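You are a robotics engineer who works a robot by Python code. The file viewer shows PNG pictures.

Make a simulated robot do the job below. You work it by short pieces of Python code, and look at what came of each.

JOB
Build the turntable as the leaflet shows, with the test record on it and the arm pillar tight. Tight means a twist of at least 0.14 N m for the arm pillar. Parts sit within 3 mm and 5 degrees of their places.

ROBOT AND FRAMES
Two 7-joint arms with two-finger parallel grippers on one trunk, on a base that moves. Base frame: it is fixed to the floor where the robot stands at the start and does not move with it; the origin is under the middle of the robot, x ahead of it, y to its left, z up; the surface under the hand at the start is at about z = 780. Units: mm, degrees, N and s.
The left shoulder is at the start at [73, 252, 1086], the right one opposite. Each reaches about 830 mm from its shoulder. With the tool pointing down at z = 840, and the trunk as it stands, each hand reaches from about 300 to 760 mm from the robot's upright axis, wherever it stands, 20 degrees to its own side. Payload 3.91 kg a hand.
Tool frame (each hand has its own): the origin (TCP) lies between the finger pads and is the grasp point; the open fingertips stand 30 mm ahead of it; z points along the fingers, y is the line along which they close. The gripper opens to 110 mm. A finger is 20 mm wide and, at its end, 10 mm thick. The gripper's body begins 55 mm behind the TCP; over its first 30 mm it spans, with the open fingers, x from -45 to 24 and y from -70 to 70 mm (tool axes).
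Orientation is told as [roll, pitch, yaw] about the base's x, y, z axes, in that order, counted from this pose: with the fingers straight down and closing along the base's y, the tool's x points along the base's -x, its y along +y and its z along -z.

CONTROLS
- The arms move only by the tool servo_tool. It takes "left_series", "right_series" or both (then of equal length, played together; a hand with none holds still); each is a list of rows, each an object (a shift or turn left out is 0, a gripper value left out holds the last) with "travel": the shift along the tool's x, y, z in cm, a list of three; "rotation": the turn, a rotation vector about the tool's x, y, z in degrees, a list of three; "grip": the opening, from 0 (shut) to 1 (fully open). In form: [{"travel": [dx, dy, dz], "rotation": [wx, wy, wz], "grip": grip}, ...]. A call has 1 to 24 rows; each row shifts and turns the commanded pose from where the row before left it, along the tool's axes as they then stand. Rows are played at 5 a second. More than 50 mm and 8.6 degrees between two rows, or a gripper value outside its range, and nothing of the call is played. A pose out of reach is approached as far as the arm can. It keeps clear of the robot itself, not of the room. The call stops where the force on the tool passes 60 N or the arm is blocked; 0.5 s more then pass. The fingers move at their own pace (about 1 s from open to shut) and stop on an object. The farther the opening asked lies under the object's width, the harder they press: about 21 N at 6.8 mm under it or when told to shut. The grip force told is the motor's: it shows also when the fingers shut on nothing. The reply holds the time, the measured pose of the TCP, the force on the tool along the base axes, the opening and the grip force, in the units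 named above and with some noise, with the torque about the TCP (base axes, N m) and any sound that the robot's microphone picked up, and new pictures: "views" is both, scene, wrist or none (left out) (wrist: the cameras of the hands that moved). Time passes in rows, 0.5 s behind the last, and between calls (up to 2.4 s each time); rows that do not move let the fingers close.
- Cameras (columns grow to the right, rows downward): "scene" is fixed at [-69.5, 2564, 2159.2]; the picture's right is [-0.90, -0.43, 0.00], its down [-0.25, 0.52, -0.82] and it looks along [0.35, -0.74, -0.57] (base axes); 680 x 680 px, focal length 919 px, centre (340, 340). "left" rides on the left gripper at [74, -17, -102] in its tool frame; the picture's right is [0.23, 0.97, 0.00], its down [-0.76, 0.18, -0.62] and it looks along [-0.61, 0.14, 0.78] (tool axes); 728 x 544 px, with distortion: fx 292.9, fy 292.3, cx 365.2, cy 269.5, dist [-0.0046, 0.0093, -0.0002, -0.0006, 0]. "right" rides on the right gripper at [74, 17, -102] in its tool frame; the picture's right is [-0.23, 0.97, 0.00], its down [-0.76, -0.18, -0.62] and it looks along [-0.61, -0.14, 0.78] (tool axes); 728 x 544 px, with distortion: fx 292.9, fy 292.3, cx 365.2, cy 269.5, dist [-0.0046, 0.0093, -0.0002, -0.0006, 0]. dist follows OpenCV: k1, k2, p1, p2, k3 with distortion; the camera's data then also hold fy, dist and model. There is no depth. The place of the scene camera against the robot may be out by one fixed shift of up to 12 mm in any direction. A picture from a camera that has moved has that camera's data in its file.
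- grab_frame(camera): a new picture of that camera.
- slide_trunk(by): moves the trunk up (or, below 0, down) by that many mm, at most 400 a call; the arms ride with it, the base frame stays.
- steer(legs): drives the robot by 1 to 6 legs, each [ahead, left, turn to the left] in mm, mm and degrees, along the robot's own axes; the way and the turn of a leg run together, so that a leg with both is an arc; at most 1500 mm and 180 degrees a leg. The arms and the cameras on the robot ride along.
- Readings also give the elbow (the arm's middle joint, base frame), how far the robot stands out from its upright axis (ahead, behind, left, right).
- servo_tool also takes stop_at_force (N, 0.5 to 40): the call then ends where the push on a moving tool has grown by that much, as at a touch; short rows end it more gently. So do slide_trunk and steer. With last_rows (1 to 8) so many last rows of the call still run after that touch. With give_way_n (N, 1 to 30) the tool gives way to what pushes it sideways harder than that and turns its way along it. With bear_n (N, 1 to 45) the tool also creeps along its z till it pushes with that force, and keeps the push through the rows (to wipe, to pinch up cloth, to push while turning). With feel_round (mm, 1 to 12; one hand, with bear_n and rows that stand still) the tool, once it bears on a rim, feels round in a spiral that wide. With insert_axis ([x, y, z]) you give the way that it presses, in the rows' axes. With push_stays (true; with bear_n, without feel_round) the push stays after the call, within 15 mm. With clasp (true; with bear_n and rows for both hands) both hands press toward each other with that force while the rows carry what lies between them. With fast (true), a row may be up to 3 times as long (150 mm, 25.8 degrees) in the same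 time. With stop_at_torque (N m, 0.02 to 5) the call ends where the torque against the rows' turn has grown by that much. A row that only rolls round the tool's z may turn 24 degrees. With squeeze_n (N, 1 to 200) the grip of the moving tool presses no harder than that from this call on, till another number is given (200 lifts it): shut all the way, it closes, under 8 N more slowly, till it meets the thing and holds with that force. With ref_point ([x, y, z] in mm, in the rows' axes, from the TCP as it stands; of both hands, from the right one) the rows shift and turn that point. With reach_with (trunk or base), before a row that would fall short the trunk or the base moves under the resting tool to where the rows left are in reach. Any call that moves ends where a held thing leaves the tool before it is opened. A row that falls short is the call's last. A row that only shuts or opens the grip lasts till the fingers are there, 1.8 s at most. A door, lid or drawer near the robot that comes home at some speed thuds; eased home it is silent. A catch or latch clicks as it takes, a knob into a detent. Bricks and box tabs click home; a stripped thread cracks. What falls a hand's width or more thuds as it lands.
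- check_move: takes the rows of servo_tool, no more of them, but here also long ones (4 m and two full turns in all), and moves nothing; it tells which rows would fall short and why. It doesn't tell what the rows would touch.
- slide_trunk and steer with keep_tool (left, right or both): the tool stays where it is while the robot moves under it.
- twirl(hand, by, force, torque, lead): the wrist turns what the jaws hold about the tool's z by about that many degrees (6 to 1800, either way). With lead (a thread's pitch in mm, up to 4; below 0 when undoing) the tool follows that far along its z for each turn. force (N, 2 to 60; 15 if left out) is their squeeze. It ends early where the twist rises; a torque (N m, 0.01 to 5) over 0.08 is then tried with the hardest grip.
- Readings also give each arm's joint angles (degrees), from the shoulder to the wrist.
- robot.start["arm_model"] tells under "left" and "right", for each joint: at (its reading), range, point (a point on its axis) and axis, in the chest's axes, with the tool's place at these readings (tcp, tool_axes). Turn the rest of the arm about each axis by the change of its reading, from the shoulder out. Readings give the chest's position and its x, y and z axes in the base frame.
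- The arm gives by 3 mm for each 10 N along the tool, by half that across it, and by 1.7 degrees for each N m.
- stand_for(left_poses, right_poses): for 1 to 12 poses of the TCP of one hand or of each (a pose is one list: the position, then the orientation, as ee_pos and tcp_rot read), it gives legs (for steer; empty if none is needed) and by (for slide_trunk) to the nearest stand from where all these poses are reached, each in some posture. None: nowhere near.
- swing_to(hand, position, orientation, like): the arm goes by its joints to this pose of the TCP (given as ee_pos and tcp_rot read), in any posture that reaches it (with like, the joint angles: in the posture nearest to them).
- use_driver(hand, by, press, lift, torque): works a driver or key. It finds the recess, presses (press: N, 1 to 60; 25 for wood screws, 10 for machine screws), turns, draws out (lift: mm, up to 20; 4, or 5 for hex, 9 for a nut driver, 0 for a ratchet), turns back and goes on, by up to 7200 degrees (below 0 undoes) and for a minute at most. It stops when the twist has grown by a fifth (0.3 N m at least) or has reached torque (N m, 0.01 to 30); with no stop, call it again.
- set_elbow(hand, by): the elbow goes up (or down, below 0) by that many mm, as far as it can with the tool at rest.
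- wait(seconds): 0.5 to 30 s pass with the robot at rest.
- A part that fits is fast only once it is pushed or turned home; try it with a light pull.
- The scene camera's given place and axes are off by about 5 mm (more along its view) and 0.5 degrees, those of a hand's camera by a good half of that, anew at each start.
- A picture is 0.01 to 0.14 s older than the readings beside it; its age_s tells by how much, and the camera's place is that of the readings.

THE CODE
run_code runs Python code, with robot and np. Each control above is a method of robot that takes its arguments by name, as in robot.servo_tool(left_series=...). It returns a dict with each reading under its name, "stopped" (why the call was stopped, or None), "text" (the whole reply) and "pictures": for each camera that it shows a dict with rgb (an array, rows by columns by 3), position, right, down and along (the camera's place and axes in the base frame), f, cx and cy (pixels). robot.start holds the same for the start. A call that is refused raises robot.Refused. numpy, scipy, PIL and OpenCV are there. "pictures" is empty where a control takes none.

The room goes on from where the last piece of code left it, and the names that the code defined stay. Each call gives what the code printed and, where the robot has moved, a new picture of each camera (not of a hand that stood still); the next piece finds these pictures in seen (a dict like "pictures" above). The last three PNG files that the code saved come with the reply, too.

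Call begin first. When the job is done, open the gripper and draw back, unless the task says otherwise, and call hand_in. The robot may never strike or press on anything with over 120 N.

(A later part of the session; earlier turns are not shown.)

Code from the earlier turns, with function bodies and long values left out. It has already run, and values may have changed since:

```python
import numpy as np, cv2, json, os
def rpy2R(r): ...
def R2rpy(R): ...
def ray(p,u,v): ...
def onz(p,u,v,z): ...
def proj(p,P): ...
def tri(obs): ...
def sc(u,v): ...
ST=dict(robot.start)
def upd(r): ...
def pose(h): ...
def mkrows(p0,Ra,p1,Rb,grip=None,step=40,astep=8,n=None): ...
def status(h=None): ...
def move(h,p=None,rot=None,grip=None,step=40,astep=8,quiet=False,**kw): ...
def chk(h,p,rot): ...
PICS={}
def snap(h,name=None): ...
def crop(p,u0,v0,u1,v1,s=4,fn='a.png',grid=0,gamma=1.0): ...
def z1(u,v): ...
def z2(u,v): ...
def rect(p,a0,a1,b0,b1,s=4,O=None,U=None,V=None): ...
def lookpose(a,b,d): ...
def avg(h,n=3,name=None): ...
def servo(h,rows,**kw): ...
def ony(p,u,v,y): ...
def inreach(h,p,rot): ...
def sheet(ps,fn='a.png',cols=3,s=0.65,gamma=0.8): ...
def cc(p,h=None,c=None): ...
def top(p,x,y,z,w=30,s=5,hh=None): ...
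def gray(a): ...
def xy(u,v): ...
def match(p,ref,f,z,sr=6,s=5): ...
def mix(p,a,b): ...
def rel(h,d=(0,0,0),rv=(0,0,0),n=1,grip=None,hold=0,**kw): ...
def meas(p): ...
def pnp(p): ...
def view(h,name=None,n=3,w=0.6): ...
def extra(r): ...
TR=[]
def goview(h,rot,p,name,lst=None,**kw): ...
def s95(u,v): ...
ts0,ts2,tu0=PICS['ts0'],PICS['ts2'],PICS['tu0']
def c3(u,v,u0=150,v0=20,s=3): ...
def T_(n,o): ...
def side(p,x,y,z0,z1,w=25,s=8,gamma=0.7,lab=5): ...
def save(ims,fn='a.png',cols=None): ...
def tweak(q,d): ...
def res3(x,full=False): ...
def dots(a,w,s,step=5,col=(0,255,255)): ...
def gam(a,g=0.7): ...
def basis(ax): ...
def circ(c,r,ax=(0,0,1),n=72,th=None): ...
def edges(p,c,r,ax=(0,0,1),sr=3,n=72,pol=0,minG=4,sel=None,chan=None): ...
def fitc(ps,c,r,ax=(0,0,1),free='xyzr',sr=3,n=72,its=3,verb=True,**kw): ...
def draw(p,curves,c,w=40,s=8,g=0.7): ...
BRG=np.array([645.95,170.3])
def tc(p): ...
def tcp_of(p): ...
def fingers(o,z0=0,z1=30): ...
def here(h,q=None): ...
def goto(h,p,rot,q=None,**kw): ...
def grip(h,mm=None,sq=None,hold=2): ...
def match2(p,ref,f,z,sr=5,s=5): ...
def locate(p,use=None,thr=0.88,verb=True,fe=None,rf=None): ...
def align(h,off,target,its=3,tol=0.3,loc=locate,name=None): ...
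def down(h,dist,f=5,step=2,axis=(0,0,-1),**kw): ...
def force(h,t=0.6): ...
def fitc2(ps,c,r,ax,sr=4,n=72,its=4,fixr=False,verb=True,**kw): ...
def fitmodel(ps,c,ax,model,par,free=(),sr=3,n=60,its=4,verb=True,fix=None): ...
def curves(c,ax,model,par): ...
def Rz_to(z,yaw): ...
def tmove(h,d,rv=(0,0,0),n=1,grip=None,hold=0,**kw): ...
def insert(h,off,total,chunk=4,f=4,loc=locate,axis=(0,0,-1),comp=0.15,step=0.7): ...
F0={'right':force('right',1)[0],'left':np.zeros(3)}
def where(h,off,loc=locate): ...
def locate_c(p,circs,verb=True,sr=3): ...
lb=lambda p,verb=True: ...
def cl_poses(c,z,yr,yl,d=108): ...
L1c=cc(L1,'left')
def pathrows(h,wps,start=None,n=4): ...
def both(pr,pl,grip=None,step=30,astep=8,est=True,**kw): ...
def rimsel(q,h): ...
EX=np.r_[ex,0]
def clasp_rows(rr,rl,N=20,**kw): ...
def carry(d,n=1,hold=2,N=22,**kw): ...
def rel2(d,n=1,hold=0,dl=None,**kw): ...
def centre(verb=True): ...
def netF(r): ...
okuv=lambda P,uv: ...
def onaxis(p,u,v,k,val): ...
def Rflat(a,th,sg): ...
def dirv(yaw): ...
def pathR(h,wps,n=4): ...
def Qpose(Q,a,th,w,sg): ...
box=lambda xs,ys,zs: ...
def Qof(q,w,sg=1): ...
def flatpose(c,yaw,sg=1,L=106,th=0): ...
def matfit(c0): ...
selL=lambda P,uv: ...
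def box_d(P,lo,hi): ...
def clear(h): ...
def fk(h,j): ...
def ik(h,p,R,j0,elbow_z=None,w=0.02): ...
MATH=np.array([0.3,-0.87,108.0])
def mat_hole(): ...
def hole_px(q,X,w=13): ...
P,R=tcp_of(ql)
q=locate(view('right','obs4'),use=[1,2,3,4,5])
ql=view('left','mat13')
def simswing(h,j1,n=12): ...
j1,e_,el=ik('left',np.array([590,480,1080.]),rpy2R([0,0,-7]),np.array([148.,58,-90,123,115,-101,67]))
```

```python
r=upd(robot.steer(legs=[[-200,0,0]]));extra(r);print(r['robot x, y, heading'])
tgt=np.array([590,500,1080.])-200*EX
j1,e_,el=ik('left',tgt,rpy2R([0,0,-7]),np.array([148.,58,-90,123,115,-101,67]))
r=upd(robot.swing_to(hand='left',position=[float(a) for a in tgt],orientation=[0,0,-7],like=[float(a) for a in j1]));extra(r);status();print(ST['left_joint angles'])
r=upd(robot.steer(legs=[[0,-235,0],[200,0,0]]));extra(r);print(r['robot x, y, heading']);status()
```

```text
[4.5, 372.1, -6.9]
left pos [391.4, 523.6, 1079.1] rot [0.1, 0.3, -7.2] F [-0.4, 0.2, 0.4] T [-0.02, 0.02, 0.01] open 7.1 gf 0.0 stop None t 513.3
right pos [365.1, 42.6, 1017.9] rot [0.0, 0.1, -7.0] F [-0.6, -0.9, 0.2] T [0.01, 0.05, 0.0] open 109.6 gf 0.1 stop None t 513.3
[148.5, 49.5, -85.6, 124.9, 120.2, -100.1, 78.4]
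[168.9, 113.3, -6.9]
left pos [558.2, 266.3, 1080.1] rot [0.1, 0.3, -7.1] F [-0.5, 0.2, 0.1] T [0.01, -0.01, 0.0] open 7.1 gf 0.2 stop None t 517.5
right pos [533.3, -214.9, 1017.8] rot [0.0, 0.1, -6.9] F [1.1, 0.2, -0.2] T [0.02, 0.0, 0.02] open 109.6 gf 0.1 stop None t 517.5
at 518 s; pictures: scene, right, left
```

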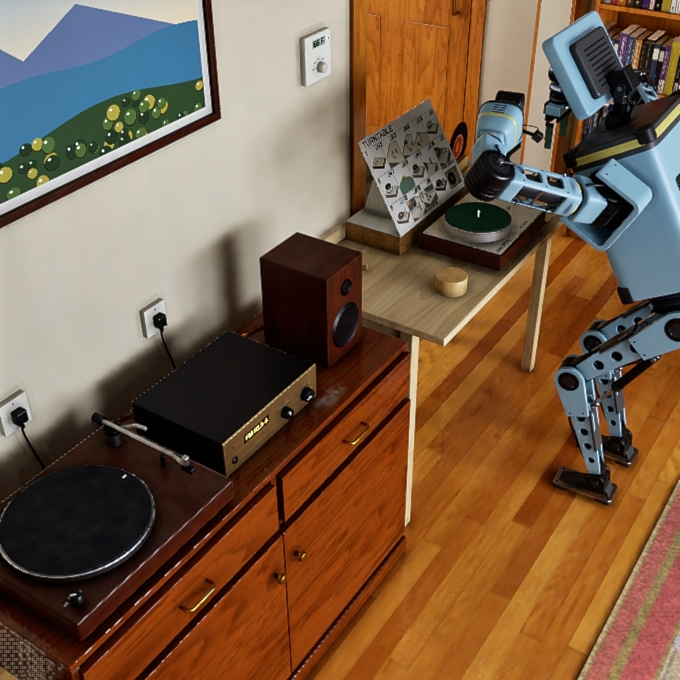

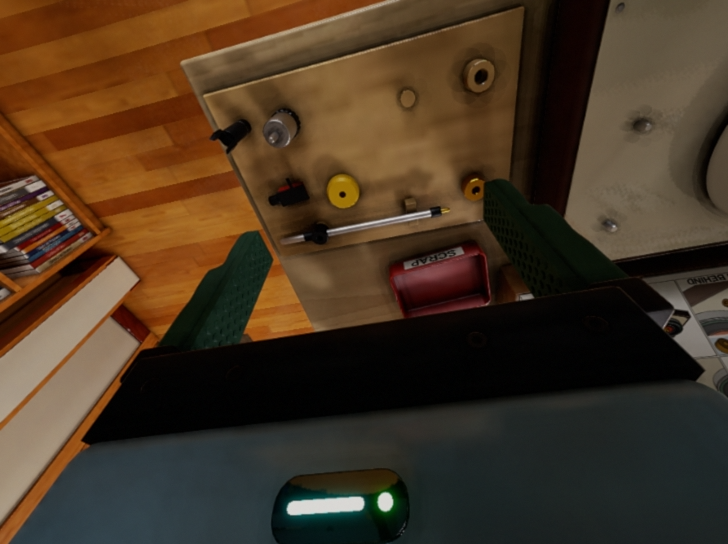

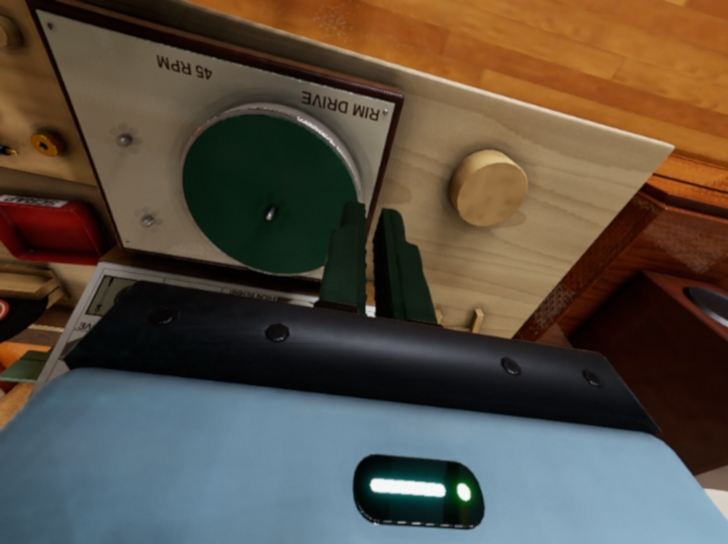

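```python
move('left',[580,450,1080],[0,0,-7],grip=1)
move('right',[640,-280,900],[0,8,-7],grip=1)
qa=view('right','ad0')
move('right',[585,-264,895],[0,0,-7],grip=50/110)
q=view('right','ad1')
AM_=[(0,'rb',0,dict(pol=1)),(0,'rt',1,dict(chan=[1,1,-2],pol=-1)),('hb','r',-1,dict(chan=[1,1,-2],pol=-1))]
ac,aa,ap=fitmodel([qa,q,PICS['pu3'],cc(TR[1]),cc(TR[2]),cc(tu0)],[585,-264.3,800.5],[0,0,1],AM_,dict(rb=3.7,rt=17,hb=-12.5,r=18.5),['rb','rt','hb','r'],fix=lambda c,a:[a[0]*500,a[1]*500])
save([dots(gam(top(qa,590,-290,800,80,5)),80,5,10),draw(q,curves(ac,aa,AM_,ap),ac,40,6)])
```

```text
left pos [583.3, 451.2, 1078.9] rot [0.1, -0.3, -7.2] F [0.0, 0.2, 0.1] T [0.03, -0.01, -0.03] open 109.8 gf 0.0 stop None t 519.1
right pos [638.7, -278.7, 901.1] rot [0.1, 8.3, -7.0] F [0.7, 0.1, -0.3] T [-0.01, -0.03, 0.02] open 109.6 gf 0.0 stop None t 520.6
right pos [586.0, -262.5, 892.9] rot [0.0, 0.1, -7.0] F [-0.8, -0.3, -0.6] T [0.0, -0.01, 0.02] open 50.4 gf 0.1 stop None t 522.0
c [ 584.91 -263.81  801.61] axis [0.0, -0.0, 1.0] tilt 0.0 {'rb': 3.74, 'rt': 16.27, 'hb': -9.84, 'r': 18.82} n 605 med 0.25
at 523 s; pictures: scene, right, left, a.png
```

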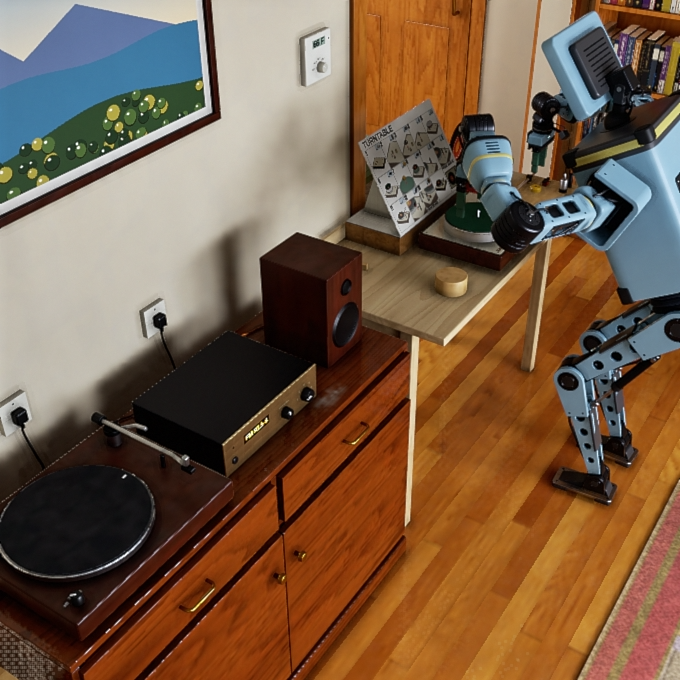

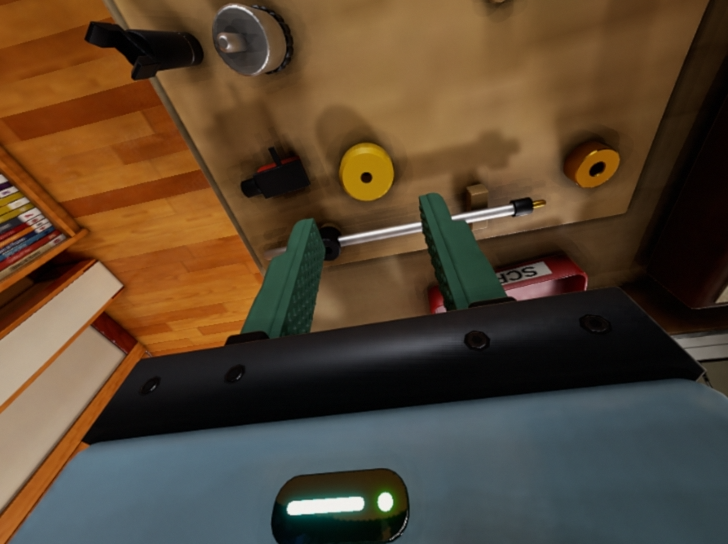

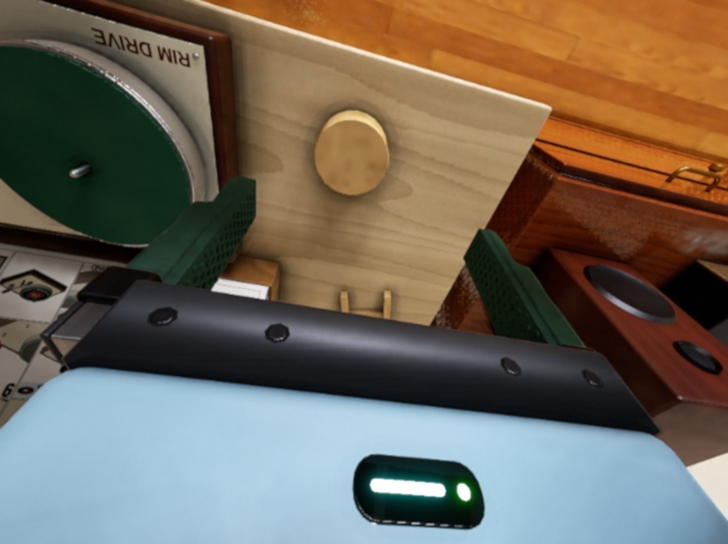

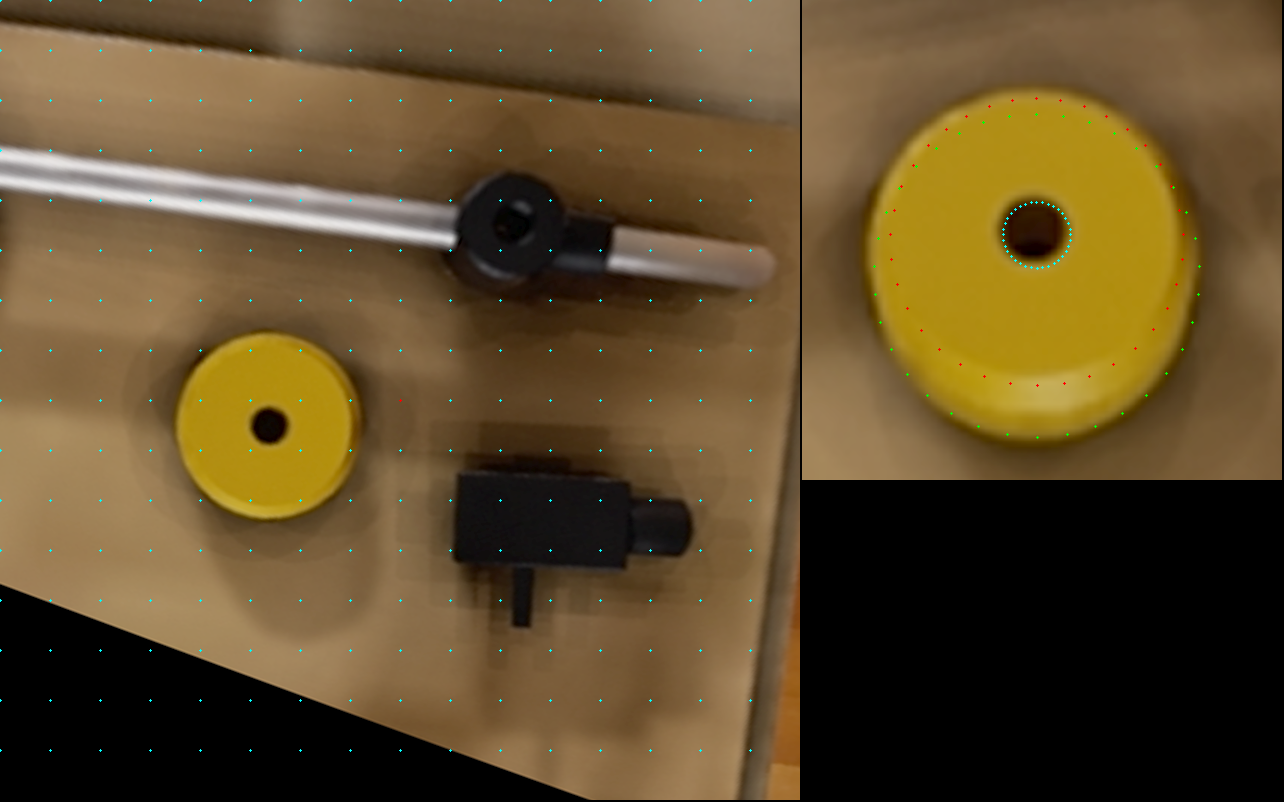

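```python
goto('right',[585,-263.7,870],[0,0,15],q,grip=47/110)
goto('right',[585,-263.7,821],[0,0,15],step=5,stop_at_force=4)
q=view('right','ad2');P,R=tcp_of(q);print(P);zt=P[2]-801.5
c1,a1,_=fitmodel([tc(q)],[0,0,zt],[0,0,-1],AM_,ap,fix=lambda c,a:[a[0]*500,a[1]*500,(c[2]-zt)*10])
if abs(c1[1])>0.5 or abs(c1[0])>1: tmove('right',(c1[0],c1[1],0))
grip('right',0,6);grip('right',0,200)
r=rel('right',(0,0,20),n=6,stop_at_force=8);status('right')
rel('right',(0,0,90),n=4)
q=view('right','ad3')
AM2=[(0,'rb',0,dict(pol=1)),(0,'rt',1,dict(chan=[1,1,-2],pol=-1,sel=lambda P,uv:abs(P[1])<9)),('hb','r',-1,dict(chan=[1,1,-2],pol=-1,sel=lambda P,uv:abs(P[1])<12))]
c1,a1,_=fitmodel([tc(q)],[0,0,zt],[0,0,-1],AM2,ap,fix=lambda c,a:[a[0]*100,a[1]*500,(c[2]-zt)*10])
save([draw(tc(q),curves(c1,a1,AM_,ap),c1,56,6)])
```

```text
right pos [584.5, -265.4, 867.4] rot [0.2, -0.2, 15.1] F [1.0, -1.0, -0.8] T [-0.03, -0.01, 0.02] open 47.6 gf 0.2 stop None t 523.5
right pos [585.5, -264.3, 821.1] rot [0.2, 0.2, 14.9] F [-0.1, 0.4, -0.5] T [0.0, -0.02, -0.01] open 47.6 gf 0.1 stop None t 526.4
[ 586.38 -264.23  821.25]
c [ 1.04  0.9  19.75] axis [-0.0, -0.0, -1.0] tilt 0.0 {'rb': 3.74, 'rt': 16.27, 'hb': -9.84, 'r': 18.82} n 101 med 0.23
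right pos [585.0, -263.9, 821.7] rot [0.1, 0.2, 14.9] F [-0.6, -0.3, 0.2] T [0.01, 0.01, -0.03] open 36.3 gf 5.3 stop None t 529.1
right pos [585.0, -263.9, 821.7] rot [0.1, 0.2, 14.9] F [1.0, 0.3, 0.3] T [-0.02, 0.04, 0.01] open 35.6 gf 19.5 stop None t 529.8
right pos [582.7, -262.5, 840.6] rot [0.1, 0.2, 14.9] F [0.4, 0.9, -0.7] T [0.0, 0.02, 0.03] open 35.6 gf 19.7 stop None t 531.3
c [-0.19  0.04 19.75] axis [-0.003, 0.0, -1.0] tilt 0.1 {'rb': 3.74, 'rt': 16.27, 'hb': -9.84, 'r': 18.82} n 77 med 0.26
at 533 s; pictures: scene, right, a.png
```

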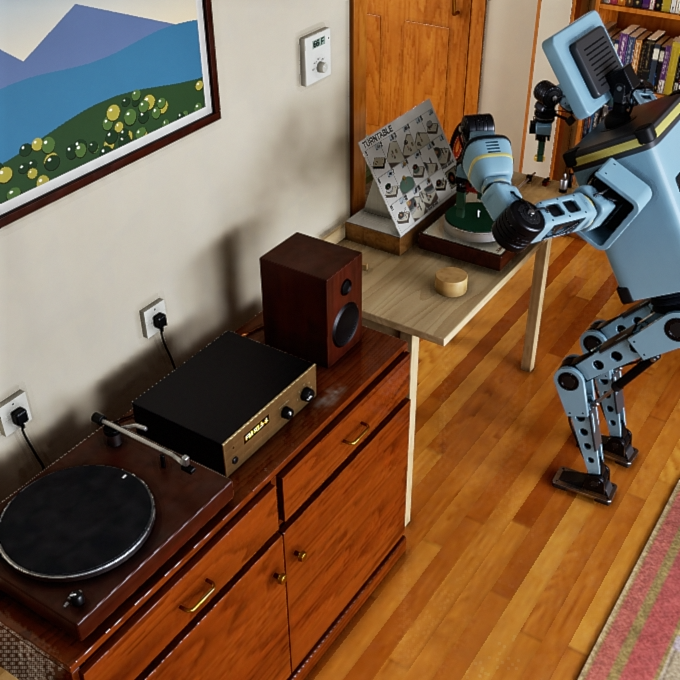

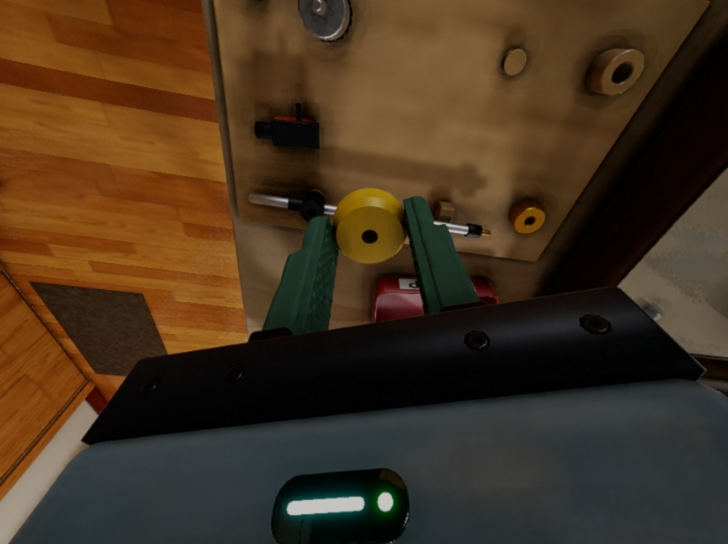

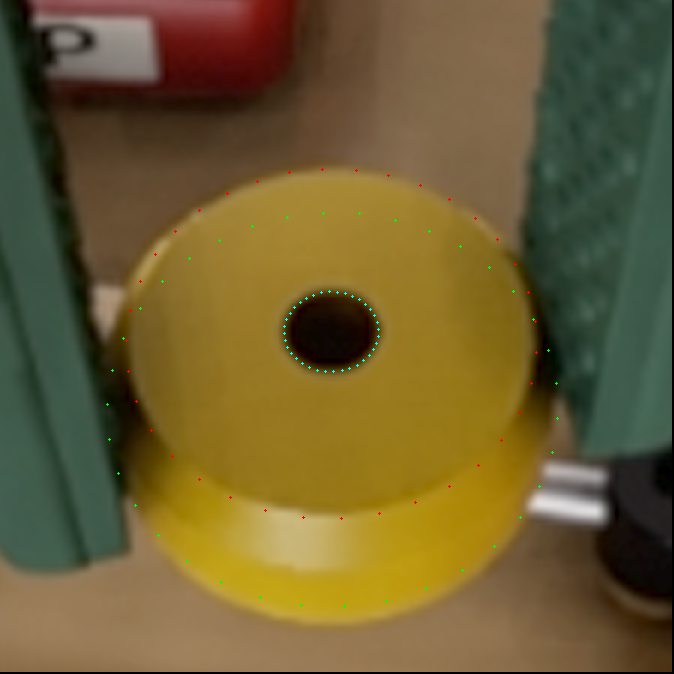

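```python
ADP=np.array([-0.2,0,33.2])
move('right',[600,-100,985],[0,0,15]);move('right',[*BRG,985],[0,0,15])
q=view('right','ad4')
selm=lambda P,uv: uv[1]<175 or (uv[1]<270 and (uv[0]<265 or uv[0]>480))
xm=fitc([q],[*BRG,879.7],95,free='xy',n=120,sel=selm,chan=[1,0,0],pol=1)
save([draw(q,[circ([*xm[:2],899.7],2,n=12),circ([*BRG,899.7],2,n=12)],[*BRG,895],20,12),draw(q,[circ(xm[:3],95,n=120)],(365,150),170,2)])
print(tcp_of(q)[0])
```

```text
right pos [600.1, -101.9, 983.2] rot [-0.3, 0.0, 15.3] F [0.1, 0.1, -1.1] T [0.0, 0.01, 0.03] open 35.6 gf 20.0 stop None t 534.7
right pos [646.3, 170.1, 986.8] rot [0.1, -0.1, 14.8] F [-0.4, -0.7, 0.0] T [-0.04, 0.0, 0.01] open 35.6 gf 19.8 stop None t 536.6
circle [645.48 171.23 879.7   95.  ] n 61 med 0.55
[646.81 171.16 986.75]
at 537 s; pictures: scene, right, a.png
```

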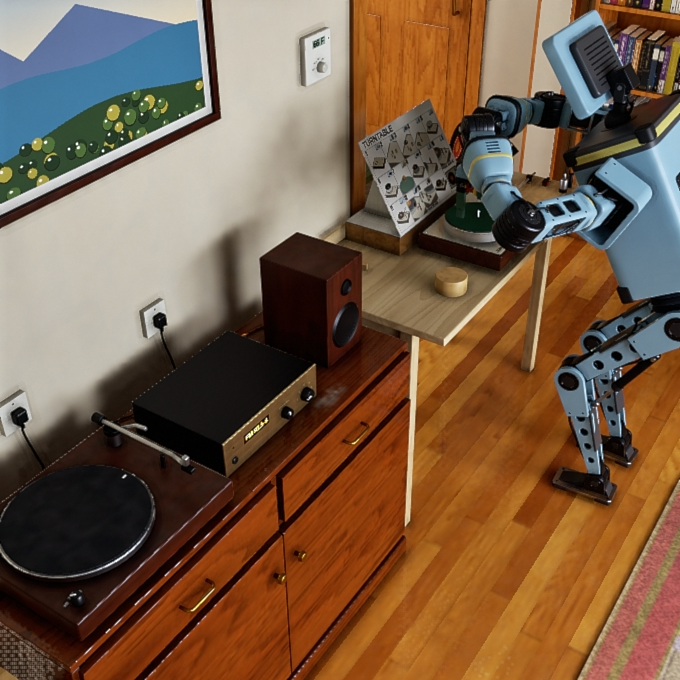

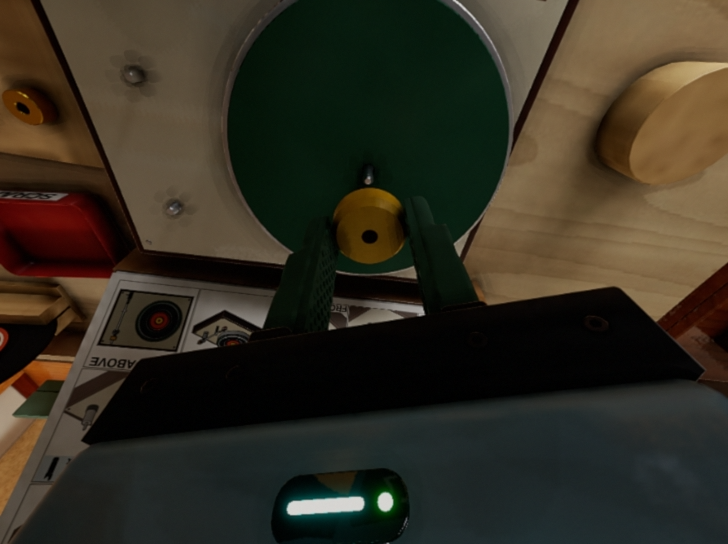

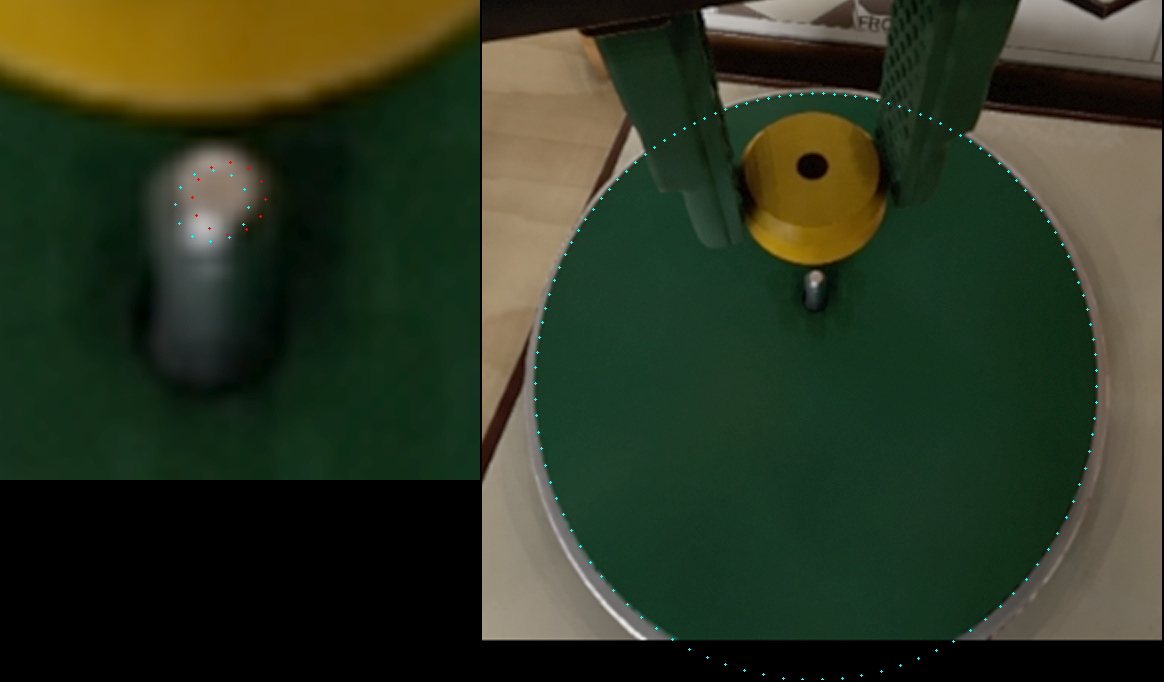

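```python
def px_of(p,c,w,s,x,y):
    "pixel in the picture of a point (x,y) in a draw() panel"
    u,v=proj(p,c) if len(c)==3 else c;u0,v0=int(u-w),int(v-w);N=2*w*s
    return u0+((N-1-x)-(s-1)/2)/s, v0+((N-1-y)-(s-1)/2)/s
tip=onz(q,*px_of(q,[*BRG,895],20,12,217,183),899.7);print(tip)
xm=fitc([q],[*BRG,879.7],94.6,free='xyr',n=120,sel=selm,chan=[1,0,0],pol=1)
CMAT=(xm[:3],xm[3],dict(pol=1,chan=[1,0,0],sel=selm))
lm=lambda p,verb=True:locate_c(p,[CMAT],verb)
P,R=tcp_of(q);rel('right',np.r_[tip[:2],925]-(P+R@ADP),n=4)
q=align('right',ADP,[*tip[:2],903.5],its=3,loc=lm,tol=0.4)
F0['right']=force('right',1)[0]
r=insert('right',ADP,28,loc=lm,f=3)
```

```text
[646.76 170.96 899.7 ]
circle [646.21 171.27 879.7   95.56] n 61 med 0.08
locate_c [32] [ 0.41  0.91 -0.09  0.01 -0.02  0.01] med px 0.08
  part at [646.69 170.96 924.57] err [  0.07  -0.   -21.07] rpy [ 0.2  -0.07 14.81]
locate_c [32] [ 0.66  0.99  0.5   0.03 -0.04  0.01] med px 0.08
  part at [646.61 170.91 903.61] err [ 0.15  0.05 -0.11] rpy [ 0.19 -0.07 14.79]
 at [646.28 171.58 899.04] F [-0.03 -0.08  0.12] T [-0.02  0.   -0.01]
 at [646.25 171.38 894.27] F [-0.07 -0.09 -0.14] T [ 0.02 -0.02  0.03]
  >> stopped in row 6 (right hand): the force on the tool changed by as much as was asked; the commanded pose now lies on the row's line, as far along as the tool got
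 at [646.71 171.19 891.52] F [-0.33 -0.42 -0.02] T [-0.01 -0.04 -0.03]
at 548 s; pictures: scene, right
```

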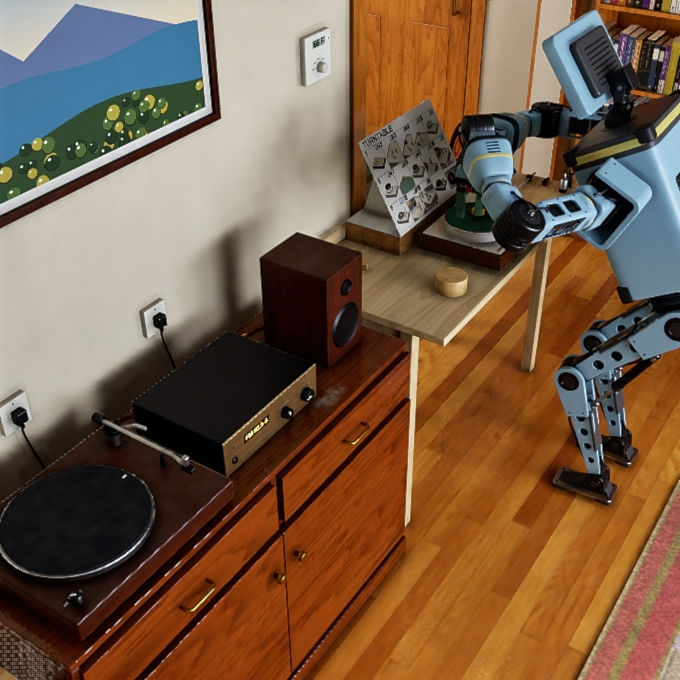

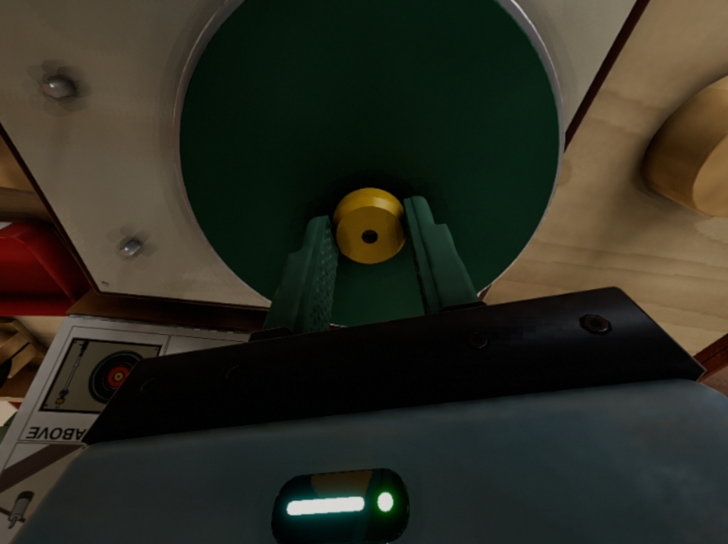

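```python
r=insert('right',ADP,15,chunk=3,loc=lm,f=5)
```

```text
at [646.65 171.23 889.26] F [-0.04  0.35 -0.22] T [ 0.03 -0.03 -0.01]
 at [646.7  171.24 885.67] F [-0.44  0.08 -0.23] T [-0.04 -0.02 -0.02]
 at [645.8  170.85 883.54] F [ 0.03 -0.19 -0.53] T [-0.02  0.01 -0.01]
 at [646.68 171.2  880.85] F [-0.17  0.15  0.66] T [0. 0. 0.]
  >> stopped in row 4 (right hand): the force on the tool changed by as much as was asked; the commanded pose now lies on the row's line, as far along as the tool got
 at [646.66 171.21 880.86] F [-0.04  0.26  0.12] T [-0.01 -0.03  0.02]
at 557 s; pictures: scene, right
```

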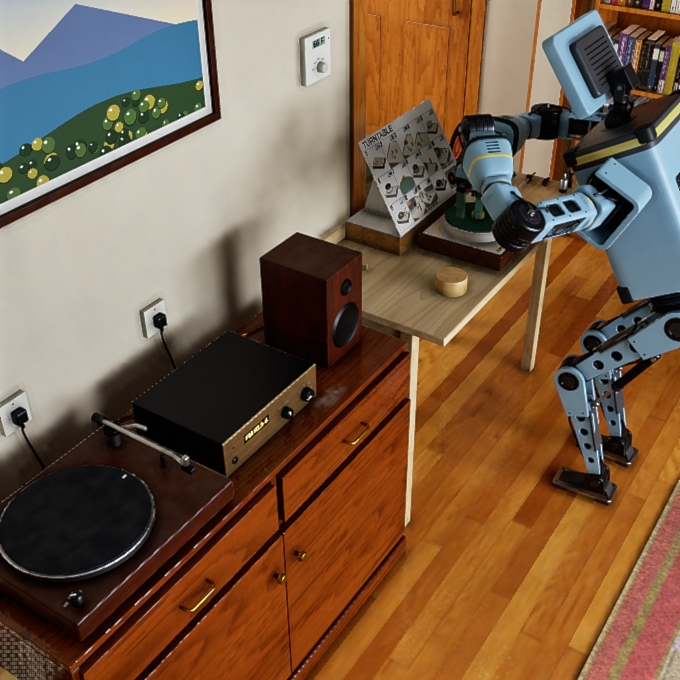

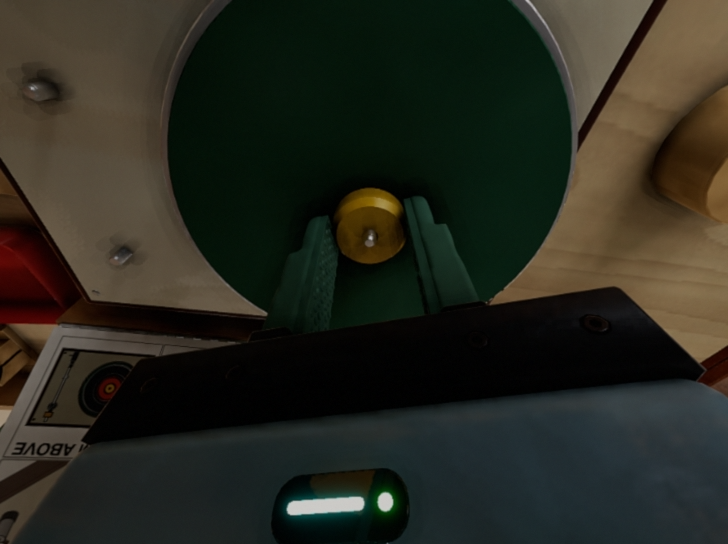

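```python
r=down('right',6,11,0.5);where('right',ADP,lm);print(force('right'))
if ST['right_ft_force'][2]>3: rel('right',(0,0,0.3*ST['right_ft_force'][2]),n=3)
grip('right',50);rel('right',(0,0,60),n=4)
q=view('right','ad5');im=draw(q,[circ([*BRG,894],16.3),circ([*BRG,880.5],18.8)],[*BRG,890],50,6)
move('right',[600,-150,1040],[0,0,-7],grip=1)
r=upd(robot.steer(legs=[[30,-180,0]]));extra(r);print(r['robot x, y, heading']);status()
r1=goview('right',[0,-45,-7],[740,-270,960],'rec2')
save([im,draw(r1,[],(365,170),170,3)])
```

```text
>> stopped in row 12 (right hand): the force on the tool changed by as much as was asked; the commanded pose now lies on the row's line, as far along as the tool got
right pos [645.5, 169.6, 913.2] rot [0.2, -0.1, 14.8] F [0.2, 0.4, -0.3] T [-0.03, 0.0, 0.01] open 35.6 gf 19.6 stop stopped in row 12 (right hand): the force on the tool changed by as much as was asked; the commanded pose now lies on the row's line, as far along as the tool got t 560.4
 at [646.03 170.87 880.86] F [0.0, 0.5, -0.6]
(array([0.31, 0.26, 0.35]), array([ 0.  , -0.02,  0.  ]))
right pos [645.4, 169.9, 914.6] rot [0.2, -0.1, 14.8] F [0.7, 0.1, -1.0] T [0.01, 0.0, -0.02] open 50.6 gf 0.0 stop None t 562.5
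right pos [605.9, -152.4, 1039.8] rot [-0.2, 0.1, -6.9] F [0.5, 0.1, 0.0] T [-0.02, 0.04, -0.03] open 109.9 gf 0.1 stop None t 566.8
[182.0, -62.3, -6.5]
left pos [590.9, 273.4, 1079.3] rot [-0.1, -0.3, -7.1] F [-0.2, -0.6, 0.7] T [-0.01, -0.03, 0.02] open 109.8 gf 0.0 stop None t 569.3
right pos [613.7, -329.2, 1040.3] rot [-0.4, 0.0, -6.9] F [0.1, -0.6, 0.8] T [0.0, -0.02, 0.02] open 109.9 gf 0.2 stop None t 569.3
right pos [739.8, -270.8, 961.0] rot [0.3, -44.9, -7.2] F [-0.1, 0.2, -0.6] T [-0.03, -0.02, 0.0] open 109.9 gf 0.1 stop None t 571.0
[481.4, -537.0, 1105.2]
at 572 s; pictures: scene, right, left, a.png
```

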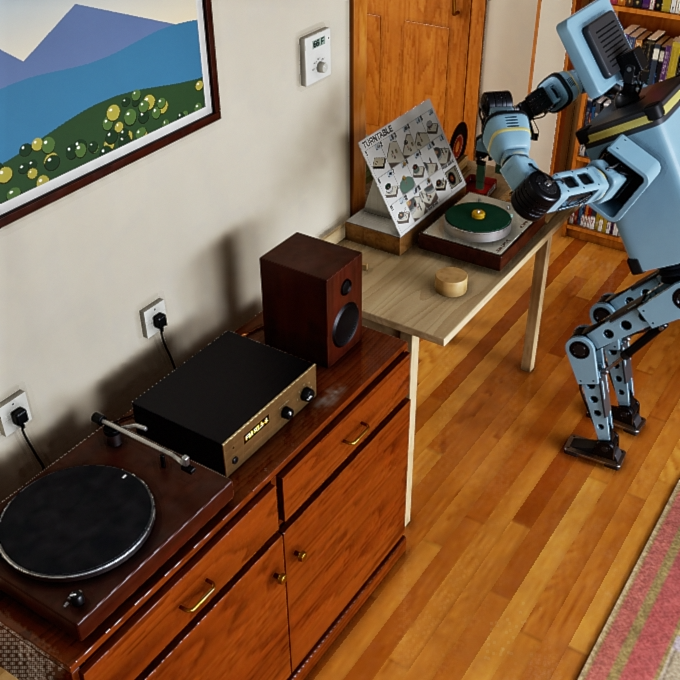

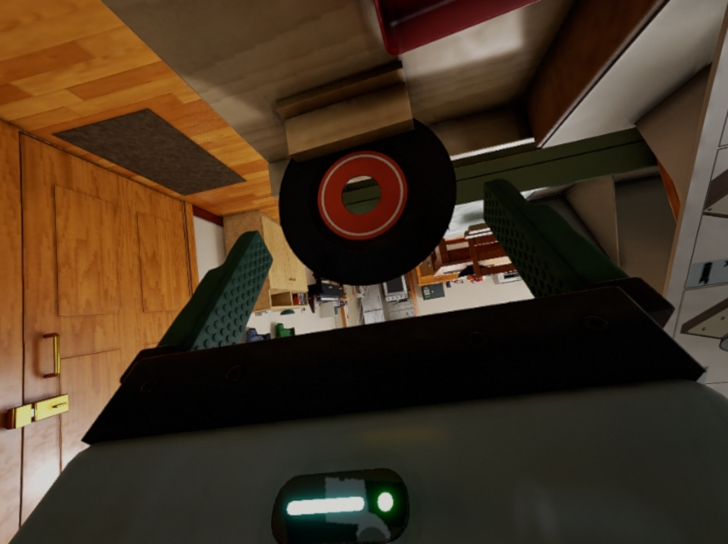

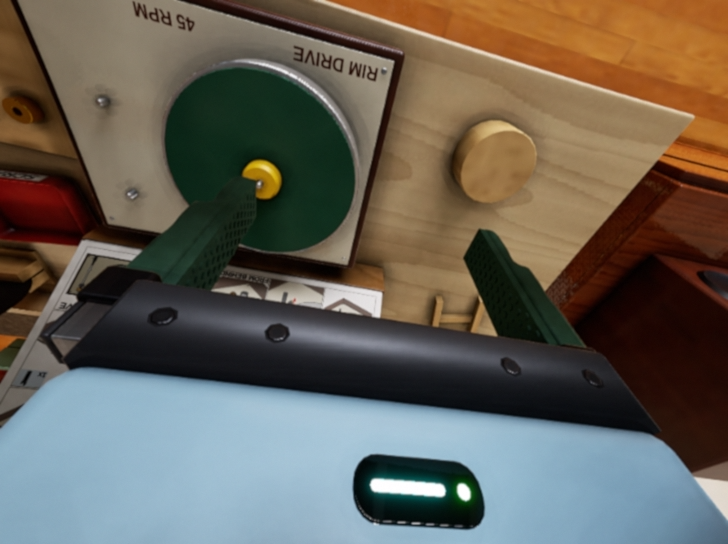

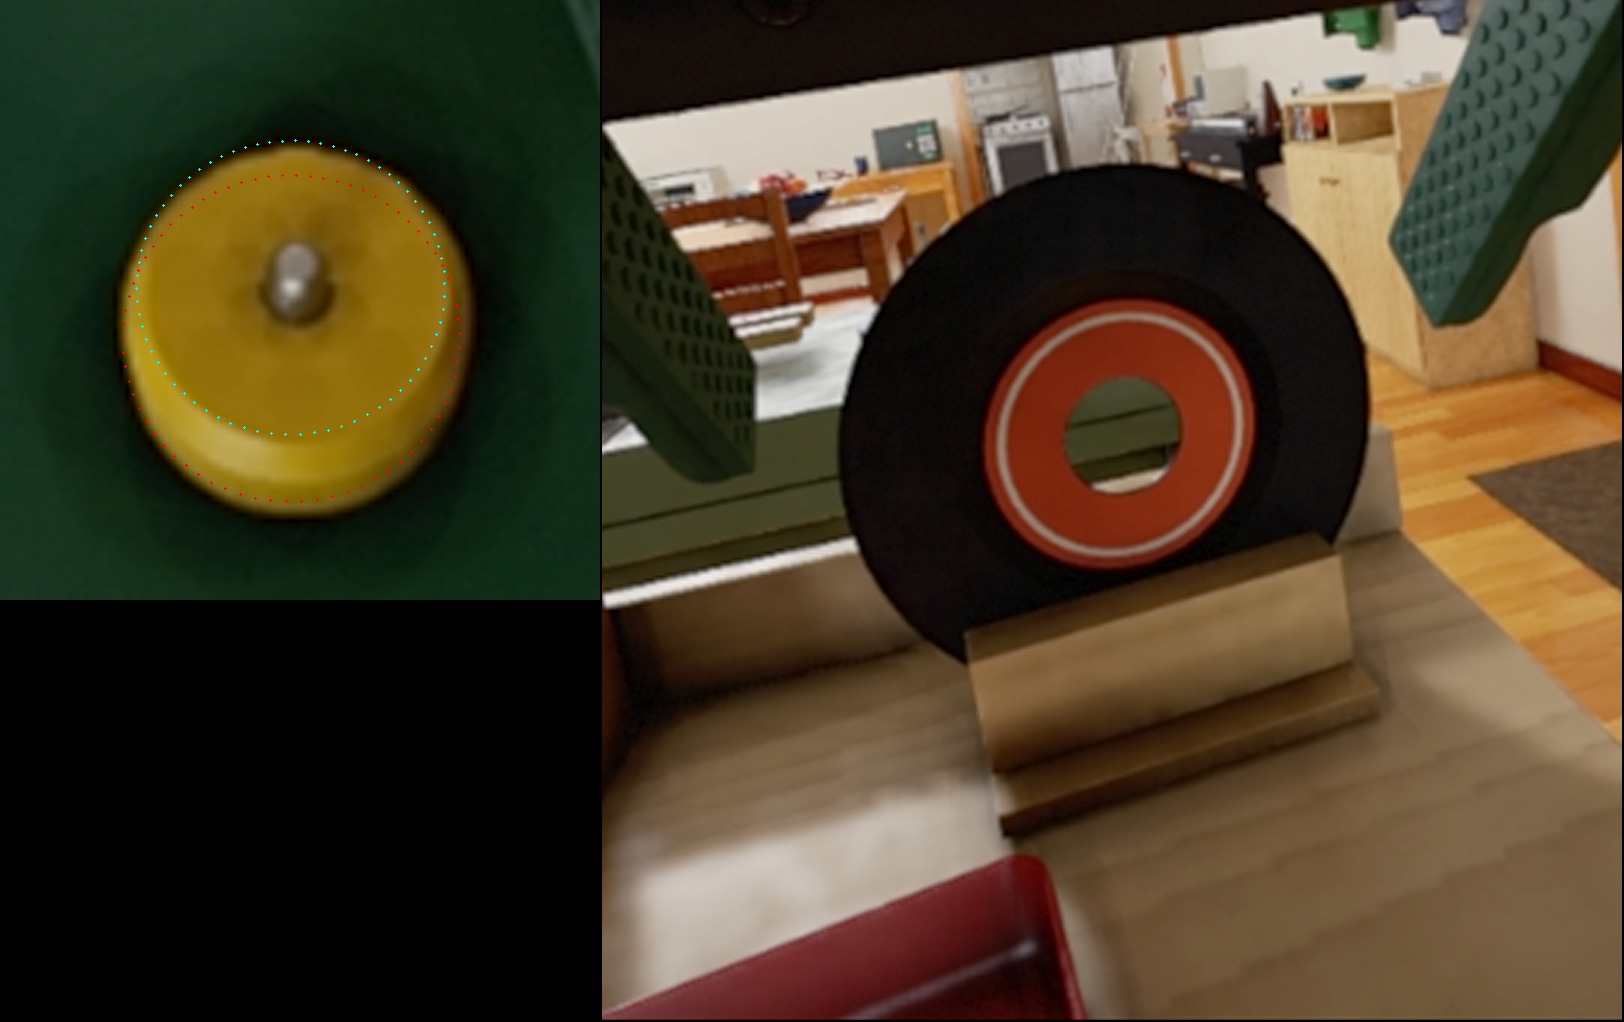

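```python
rc1=cc(PICS['rec1'],'right')
X,e=tri([(r1,361,195),(rc1,353,243),(cc(ts2),396.5,209),(cc(tu0),334.5,251),(L1c,70,128)]);print(X,e)
r2=goview('right',[0,-25,-45],[800,-200,1010],'rec3')
RM=[(0,'rl',0,dict(chan=[1,0,0],pol=-1)),(0,'rh',0,dict()),(0,'R',0,dict(pol=1,sel=lambda P,uv:P[2]>X[2]-30 and uv[1]<300))]
RV=[r1,rc1,cc(ts2),cc(tu0),L1c]+([r2] if r2 else [])
rcn,rax,rp=fitmodel(RV,X,[-0.99,0.12,0],RM,dict(rl=44,rh=19,R=87.5),['rl','rh','R'],sr=5,its=6,n=90)
save([draw(p,curves(rcn,rax,RM,rp),rcn,110,2) for p in RV],'a.png',3)
```

```text
[ 883.27 -304.49  873.9 ] [0.57, 2.35, 0.69, 0.92, 2.44]
right pos [801.0, -198.2, 1009.8] rot [-0.5, -24.9, -44.7] F [0.7, 0.8, -0.5] T [0.01, 0.02, 0.0] open 109.9 gf 0.1 stop None t 573.3
[553.9, -375.3, 1138.6]
c [ 881.95 -304.01  873.93] axis [-0.998, 0.058, -0.017] tilt 89.0 {'rl': 44.09, 'rh': 19.23, 'R': 87.24} n 1269 med 0.41
at 574 s; pictures: scene, right, a.png
```

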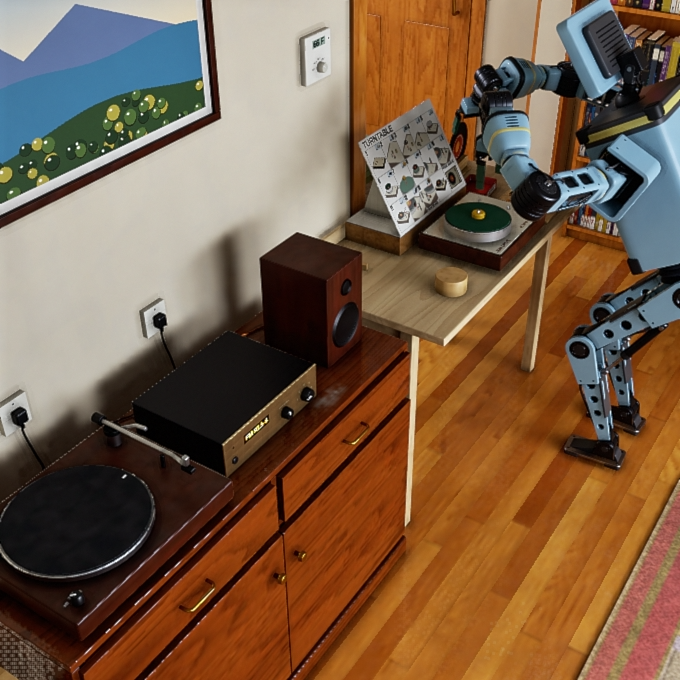

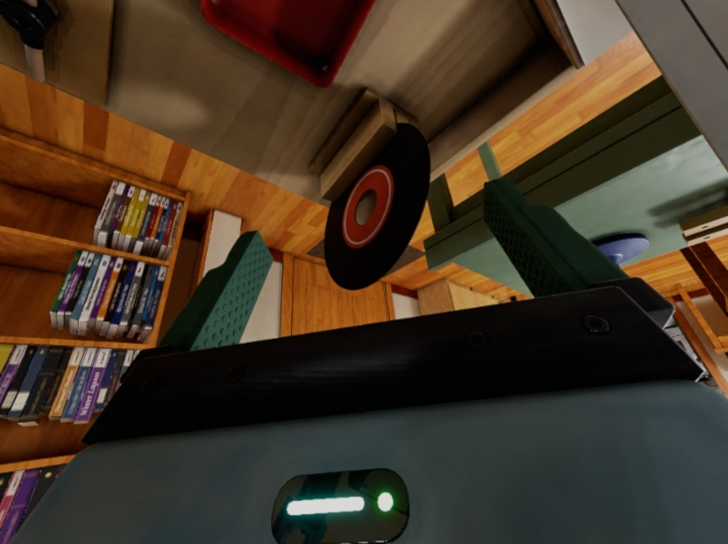

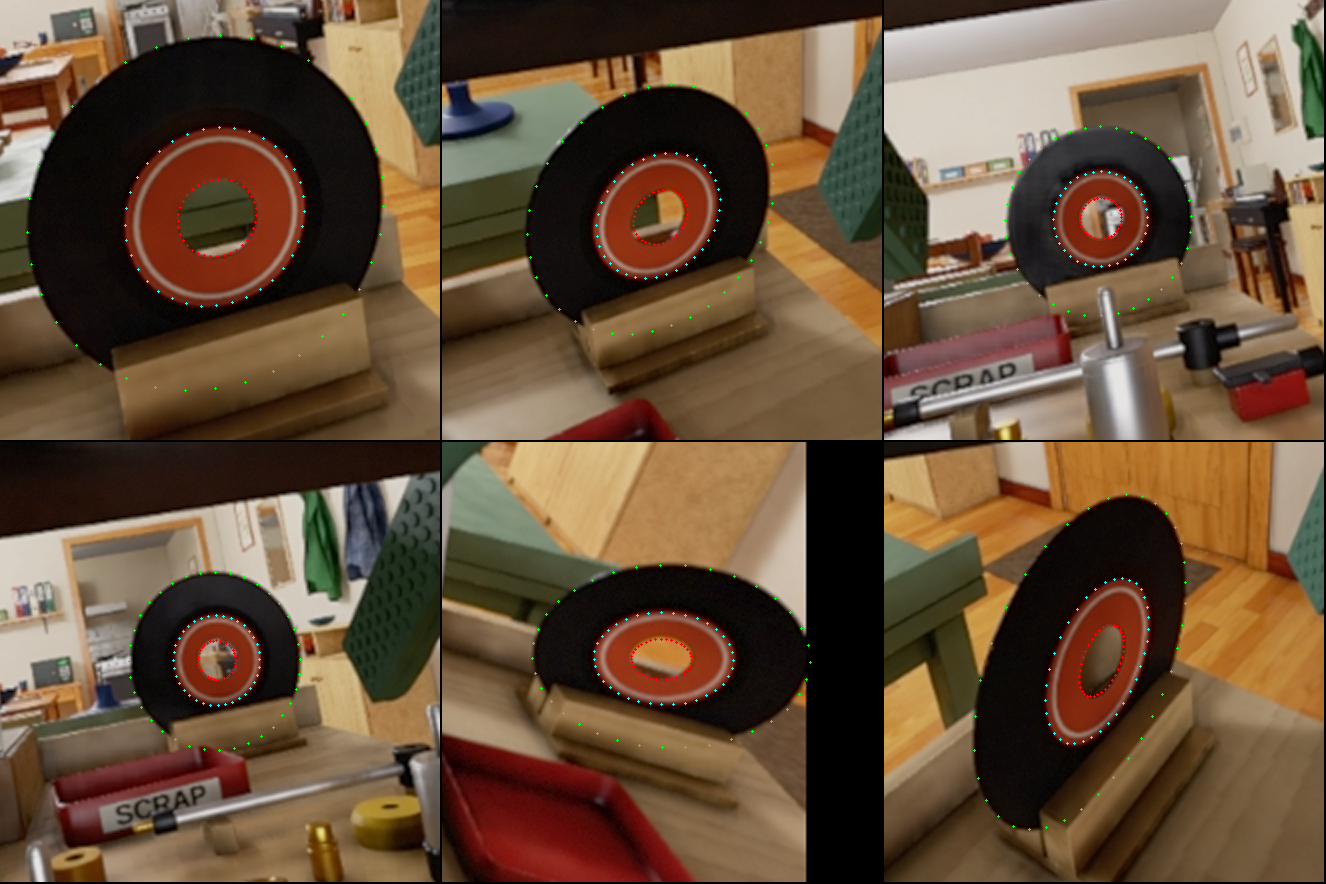

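```python
upr=np.array([0,0,1.])-rax*rax[2];upr/=np.linalg.norm(upr)
zt_=-upr;yt_=-rax;Rrec=np.stack([np.cross(yt_,zt_),yt_,zt_],1);mid=rcn-rax*0.9
Pg=mid+upr*(87.3+30-17);print(Pg,R2rpy(Rrec))
f=lambda p,R:[float(a) for a in (*p,*R2rpy(R))]
print(robot.stand_for(right_poses=[f(Pg,Rrec),f(Pg+[0,0,60],Rrec)])['text'])
chk('right',Pg+[0,0,60],Rrec)
move('right',[700,-280,1060],[0,-10,-45])
print(ST['stands out'],ST['chest position'])
Sx=snap('scene')
for y in(0,50,100):print('knee',ony(Sx,566,350,y),'hip',ony(Sx,628,270,y),'chest',ony(Sx,577,138,y))
```

```text
[ 881.12 -303.96  974.23] [  0.99   0.   -93.3 ]
legs: [[150.0, 75.0, 0.0]]
by: 0.0
right hand would fall short: row 7, 8 (row 7: the arm is stretched; short by 11.0 mm and 5.0 degrees; no clear posture reaches the last pose from here; it does with the base 100.0 mm ahead and 0.0 to the left; it does with the tool turned by [20.0, -22.0, 0.0] degrees about the base axes; with reach_with the robot looks for a place from which the rows are in reach)
right pos [696.9, -281.1, 1059.4] rot [0.5, -10.3, -44.8] F [0.0, 0.0, 0.8] T [0.0, -0.02, -0.03] open 109.9 gf 0.0 stop None t 575.1
[589.0, 306.0, 639.0, 463.0] [236.2, -70.8, 1096.1]
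knee [326.17  -0.   385.9 ] hip [183.84   0.   729.64] chest [ 398.03    0.   1117.04]
knee [318.46  50.   420.48] hip [178.9   50.   757.52] chest [ 388.91   50.   1137.37]
knee [310.74 100.   455.06] hip [173.96 100.   785.4 ] chest [ 379.79  100.   1157.69]
at 575 s; pictures: scene, right
```

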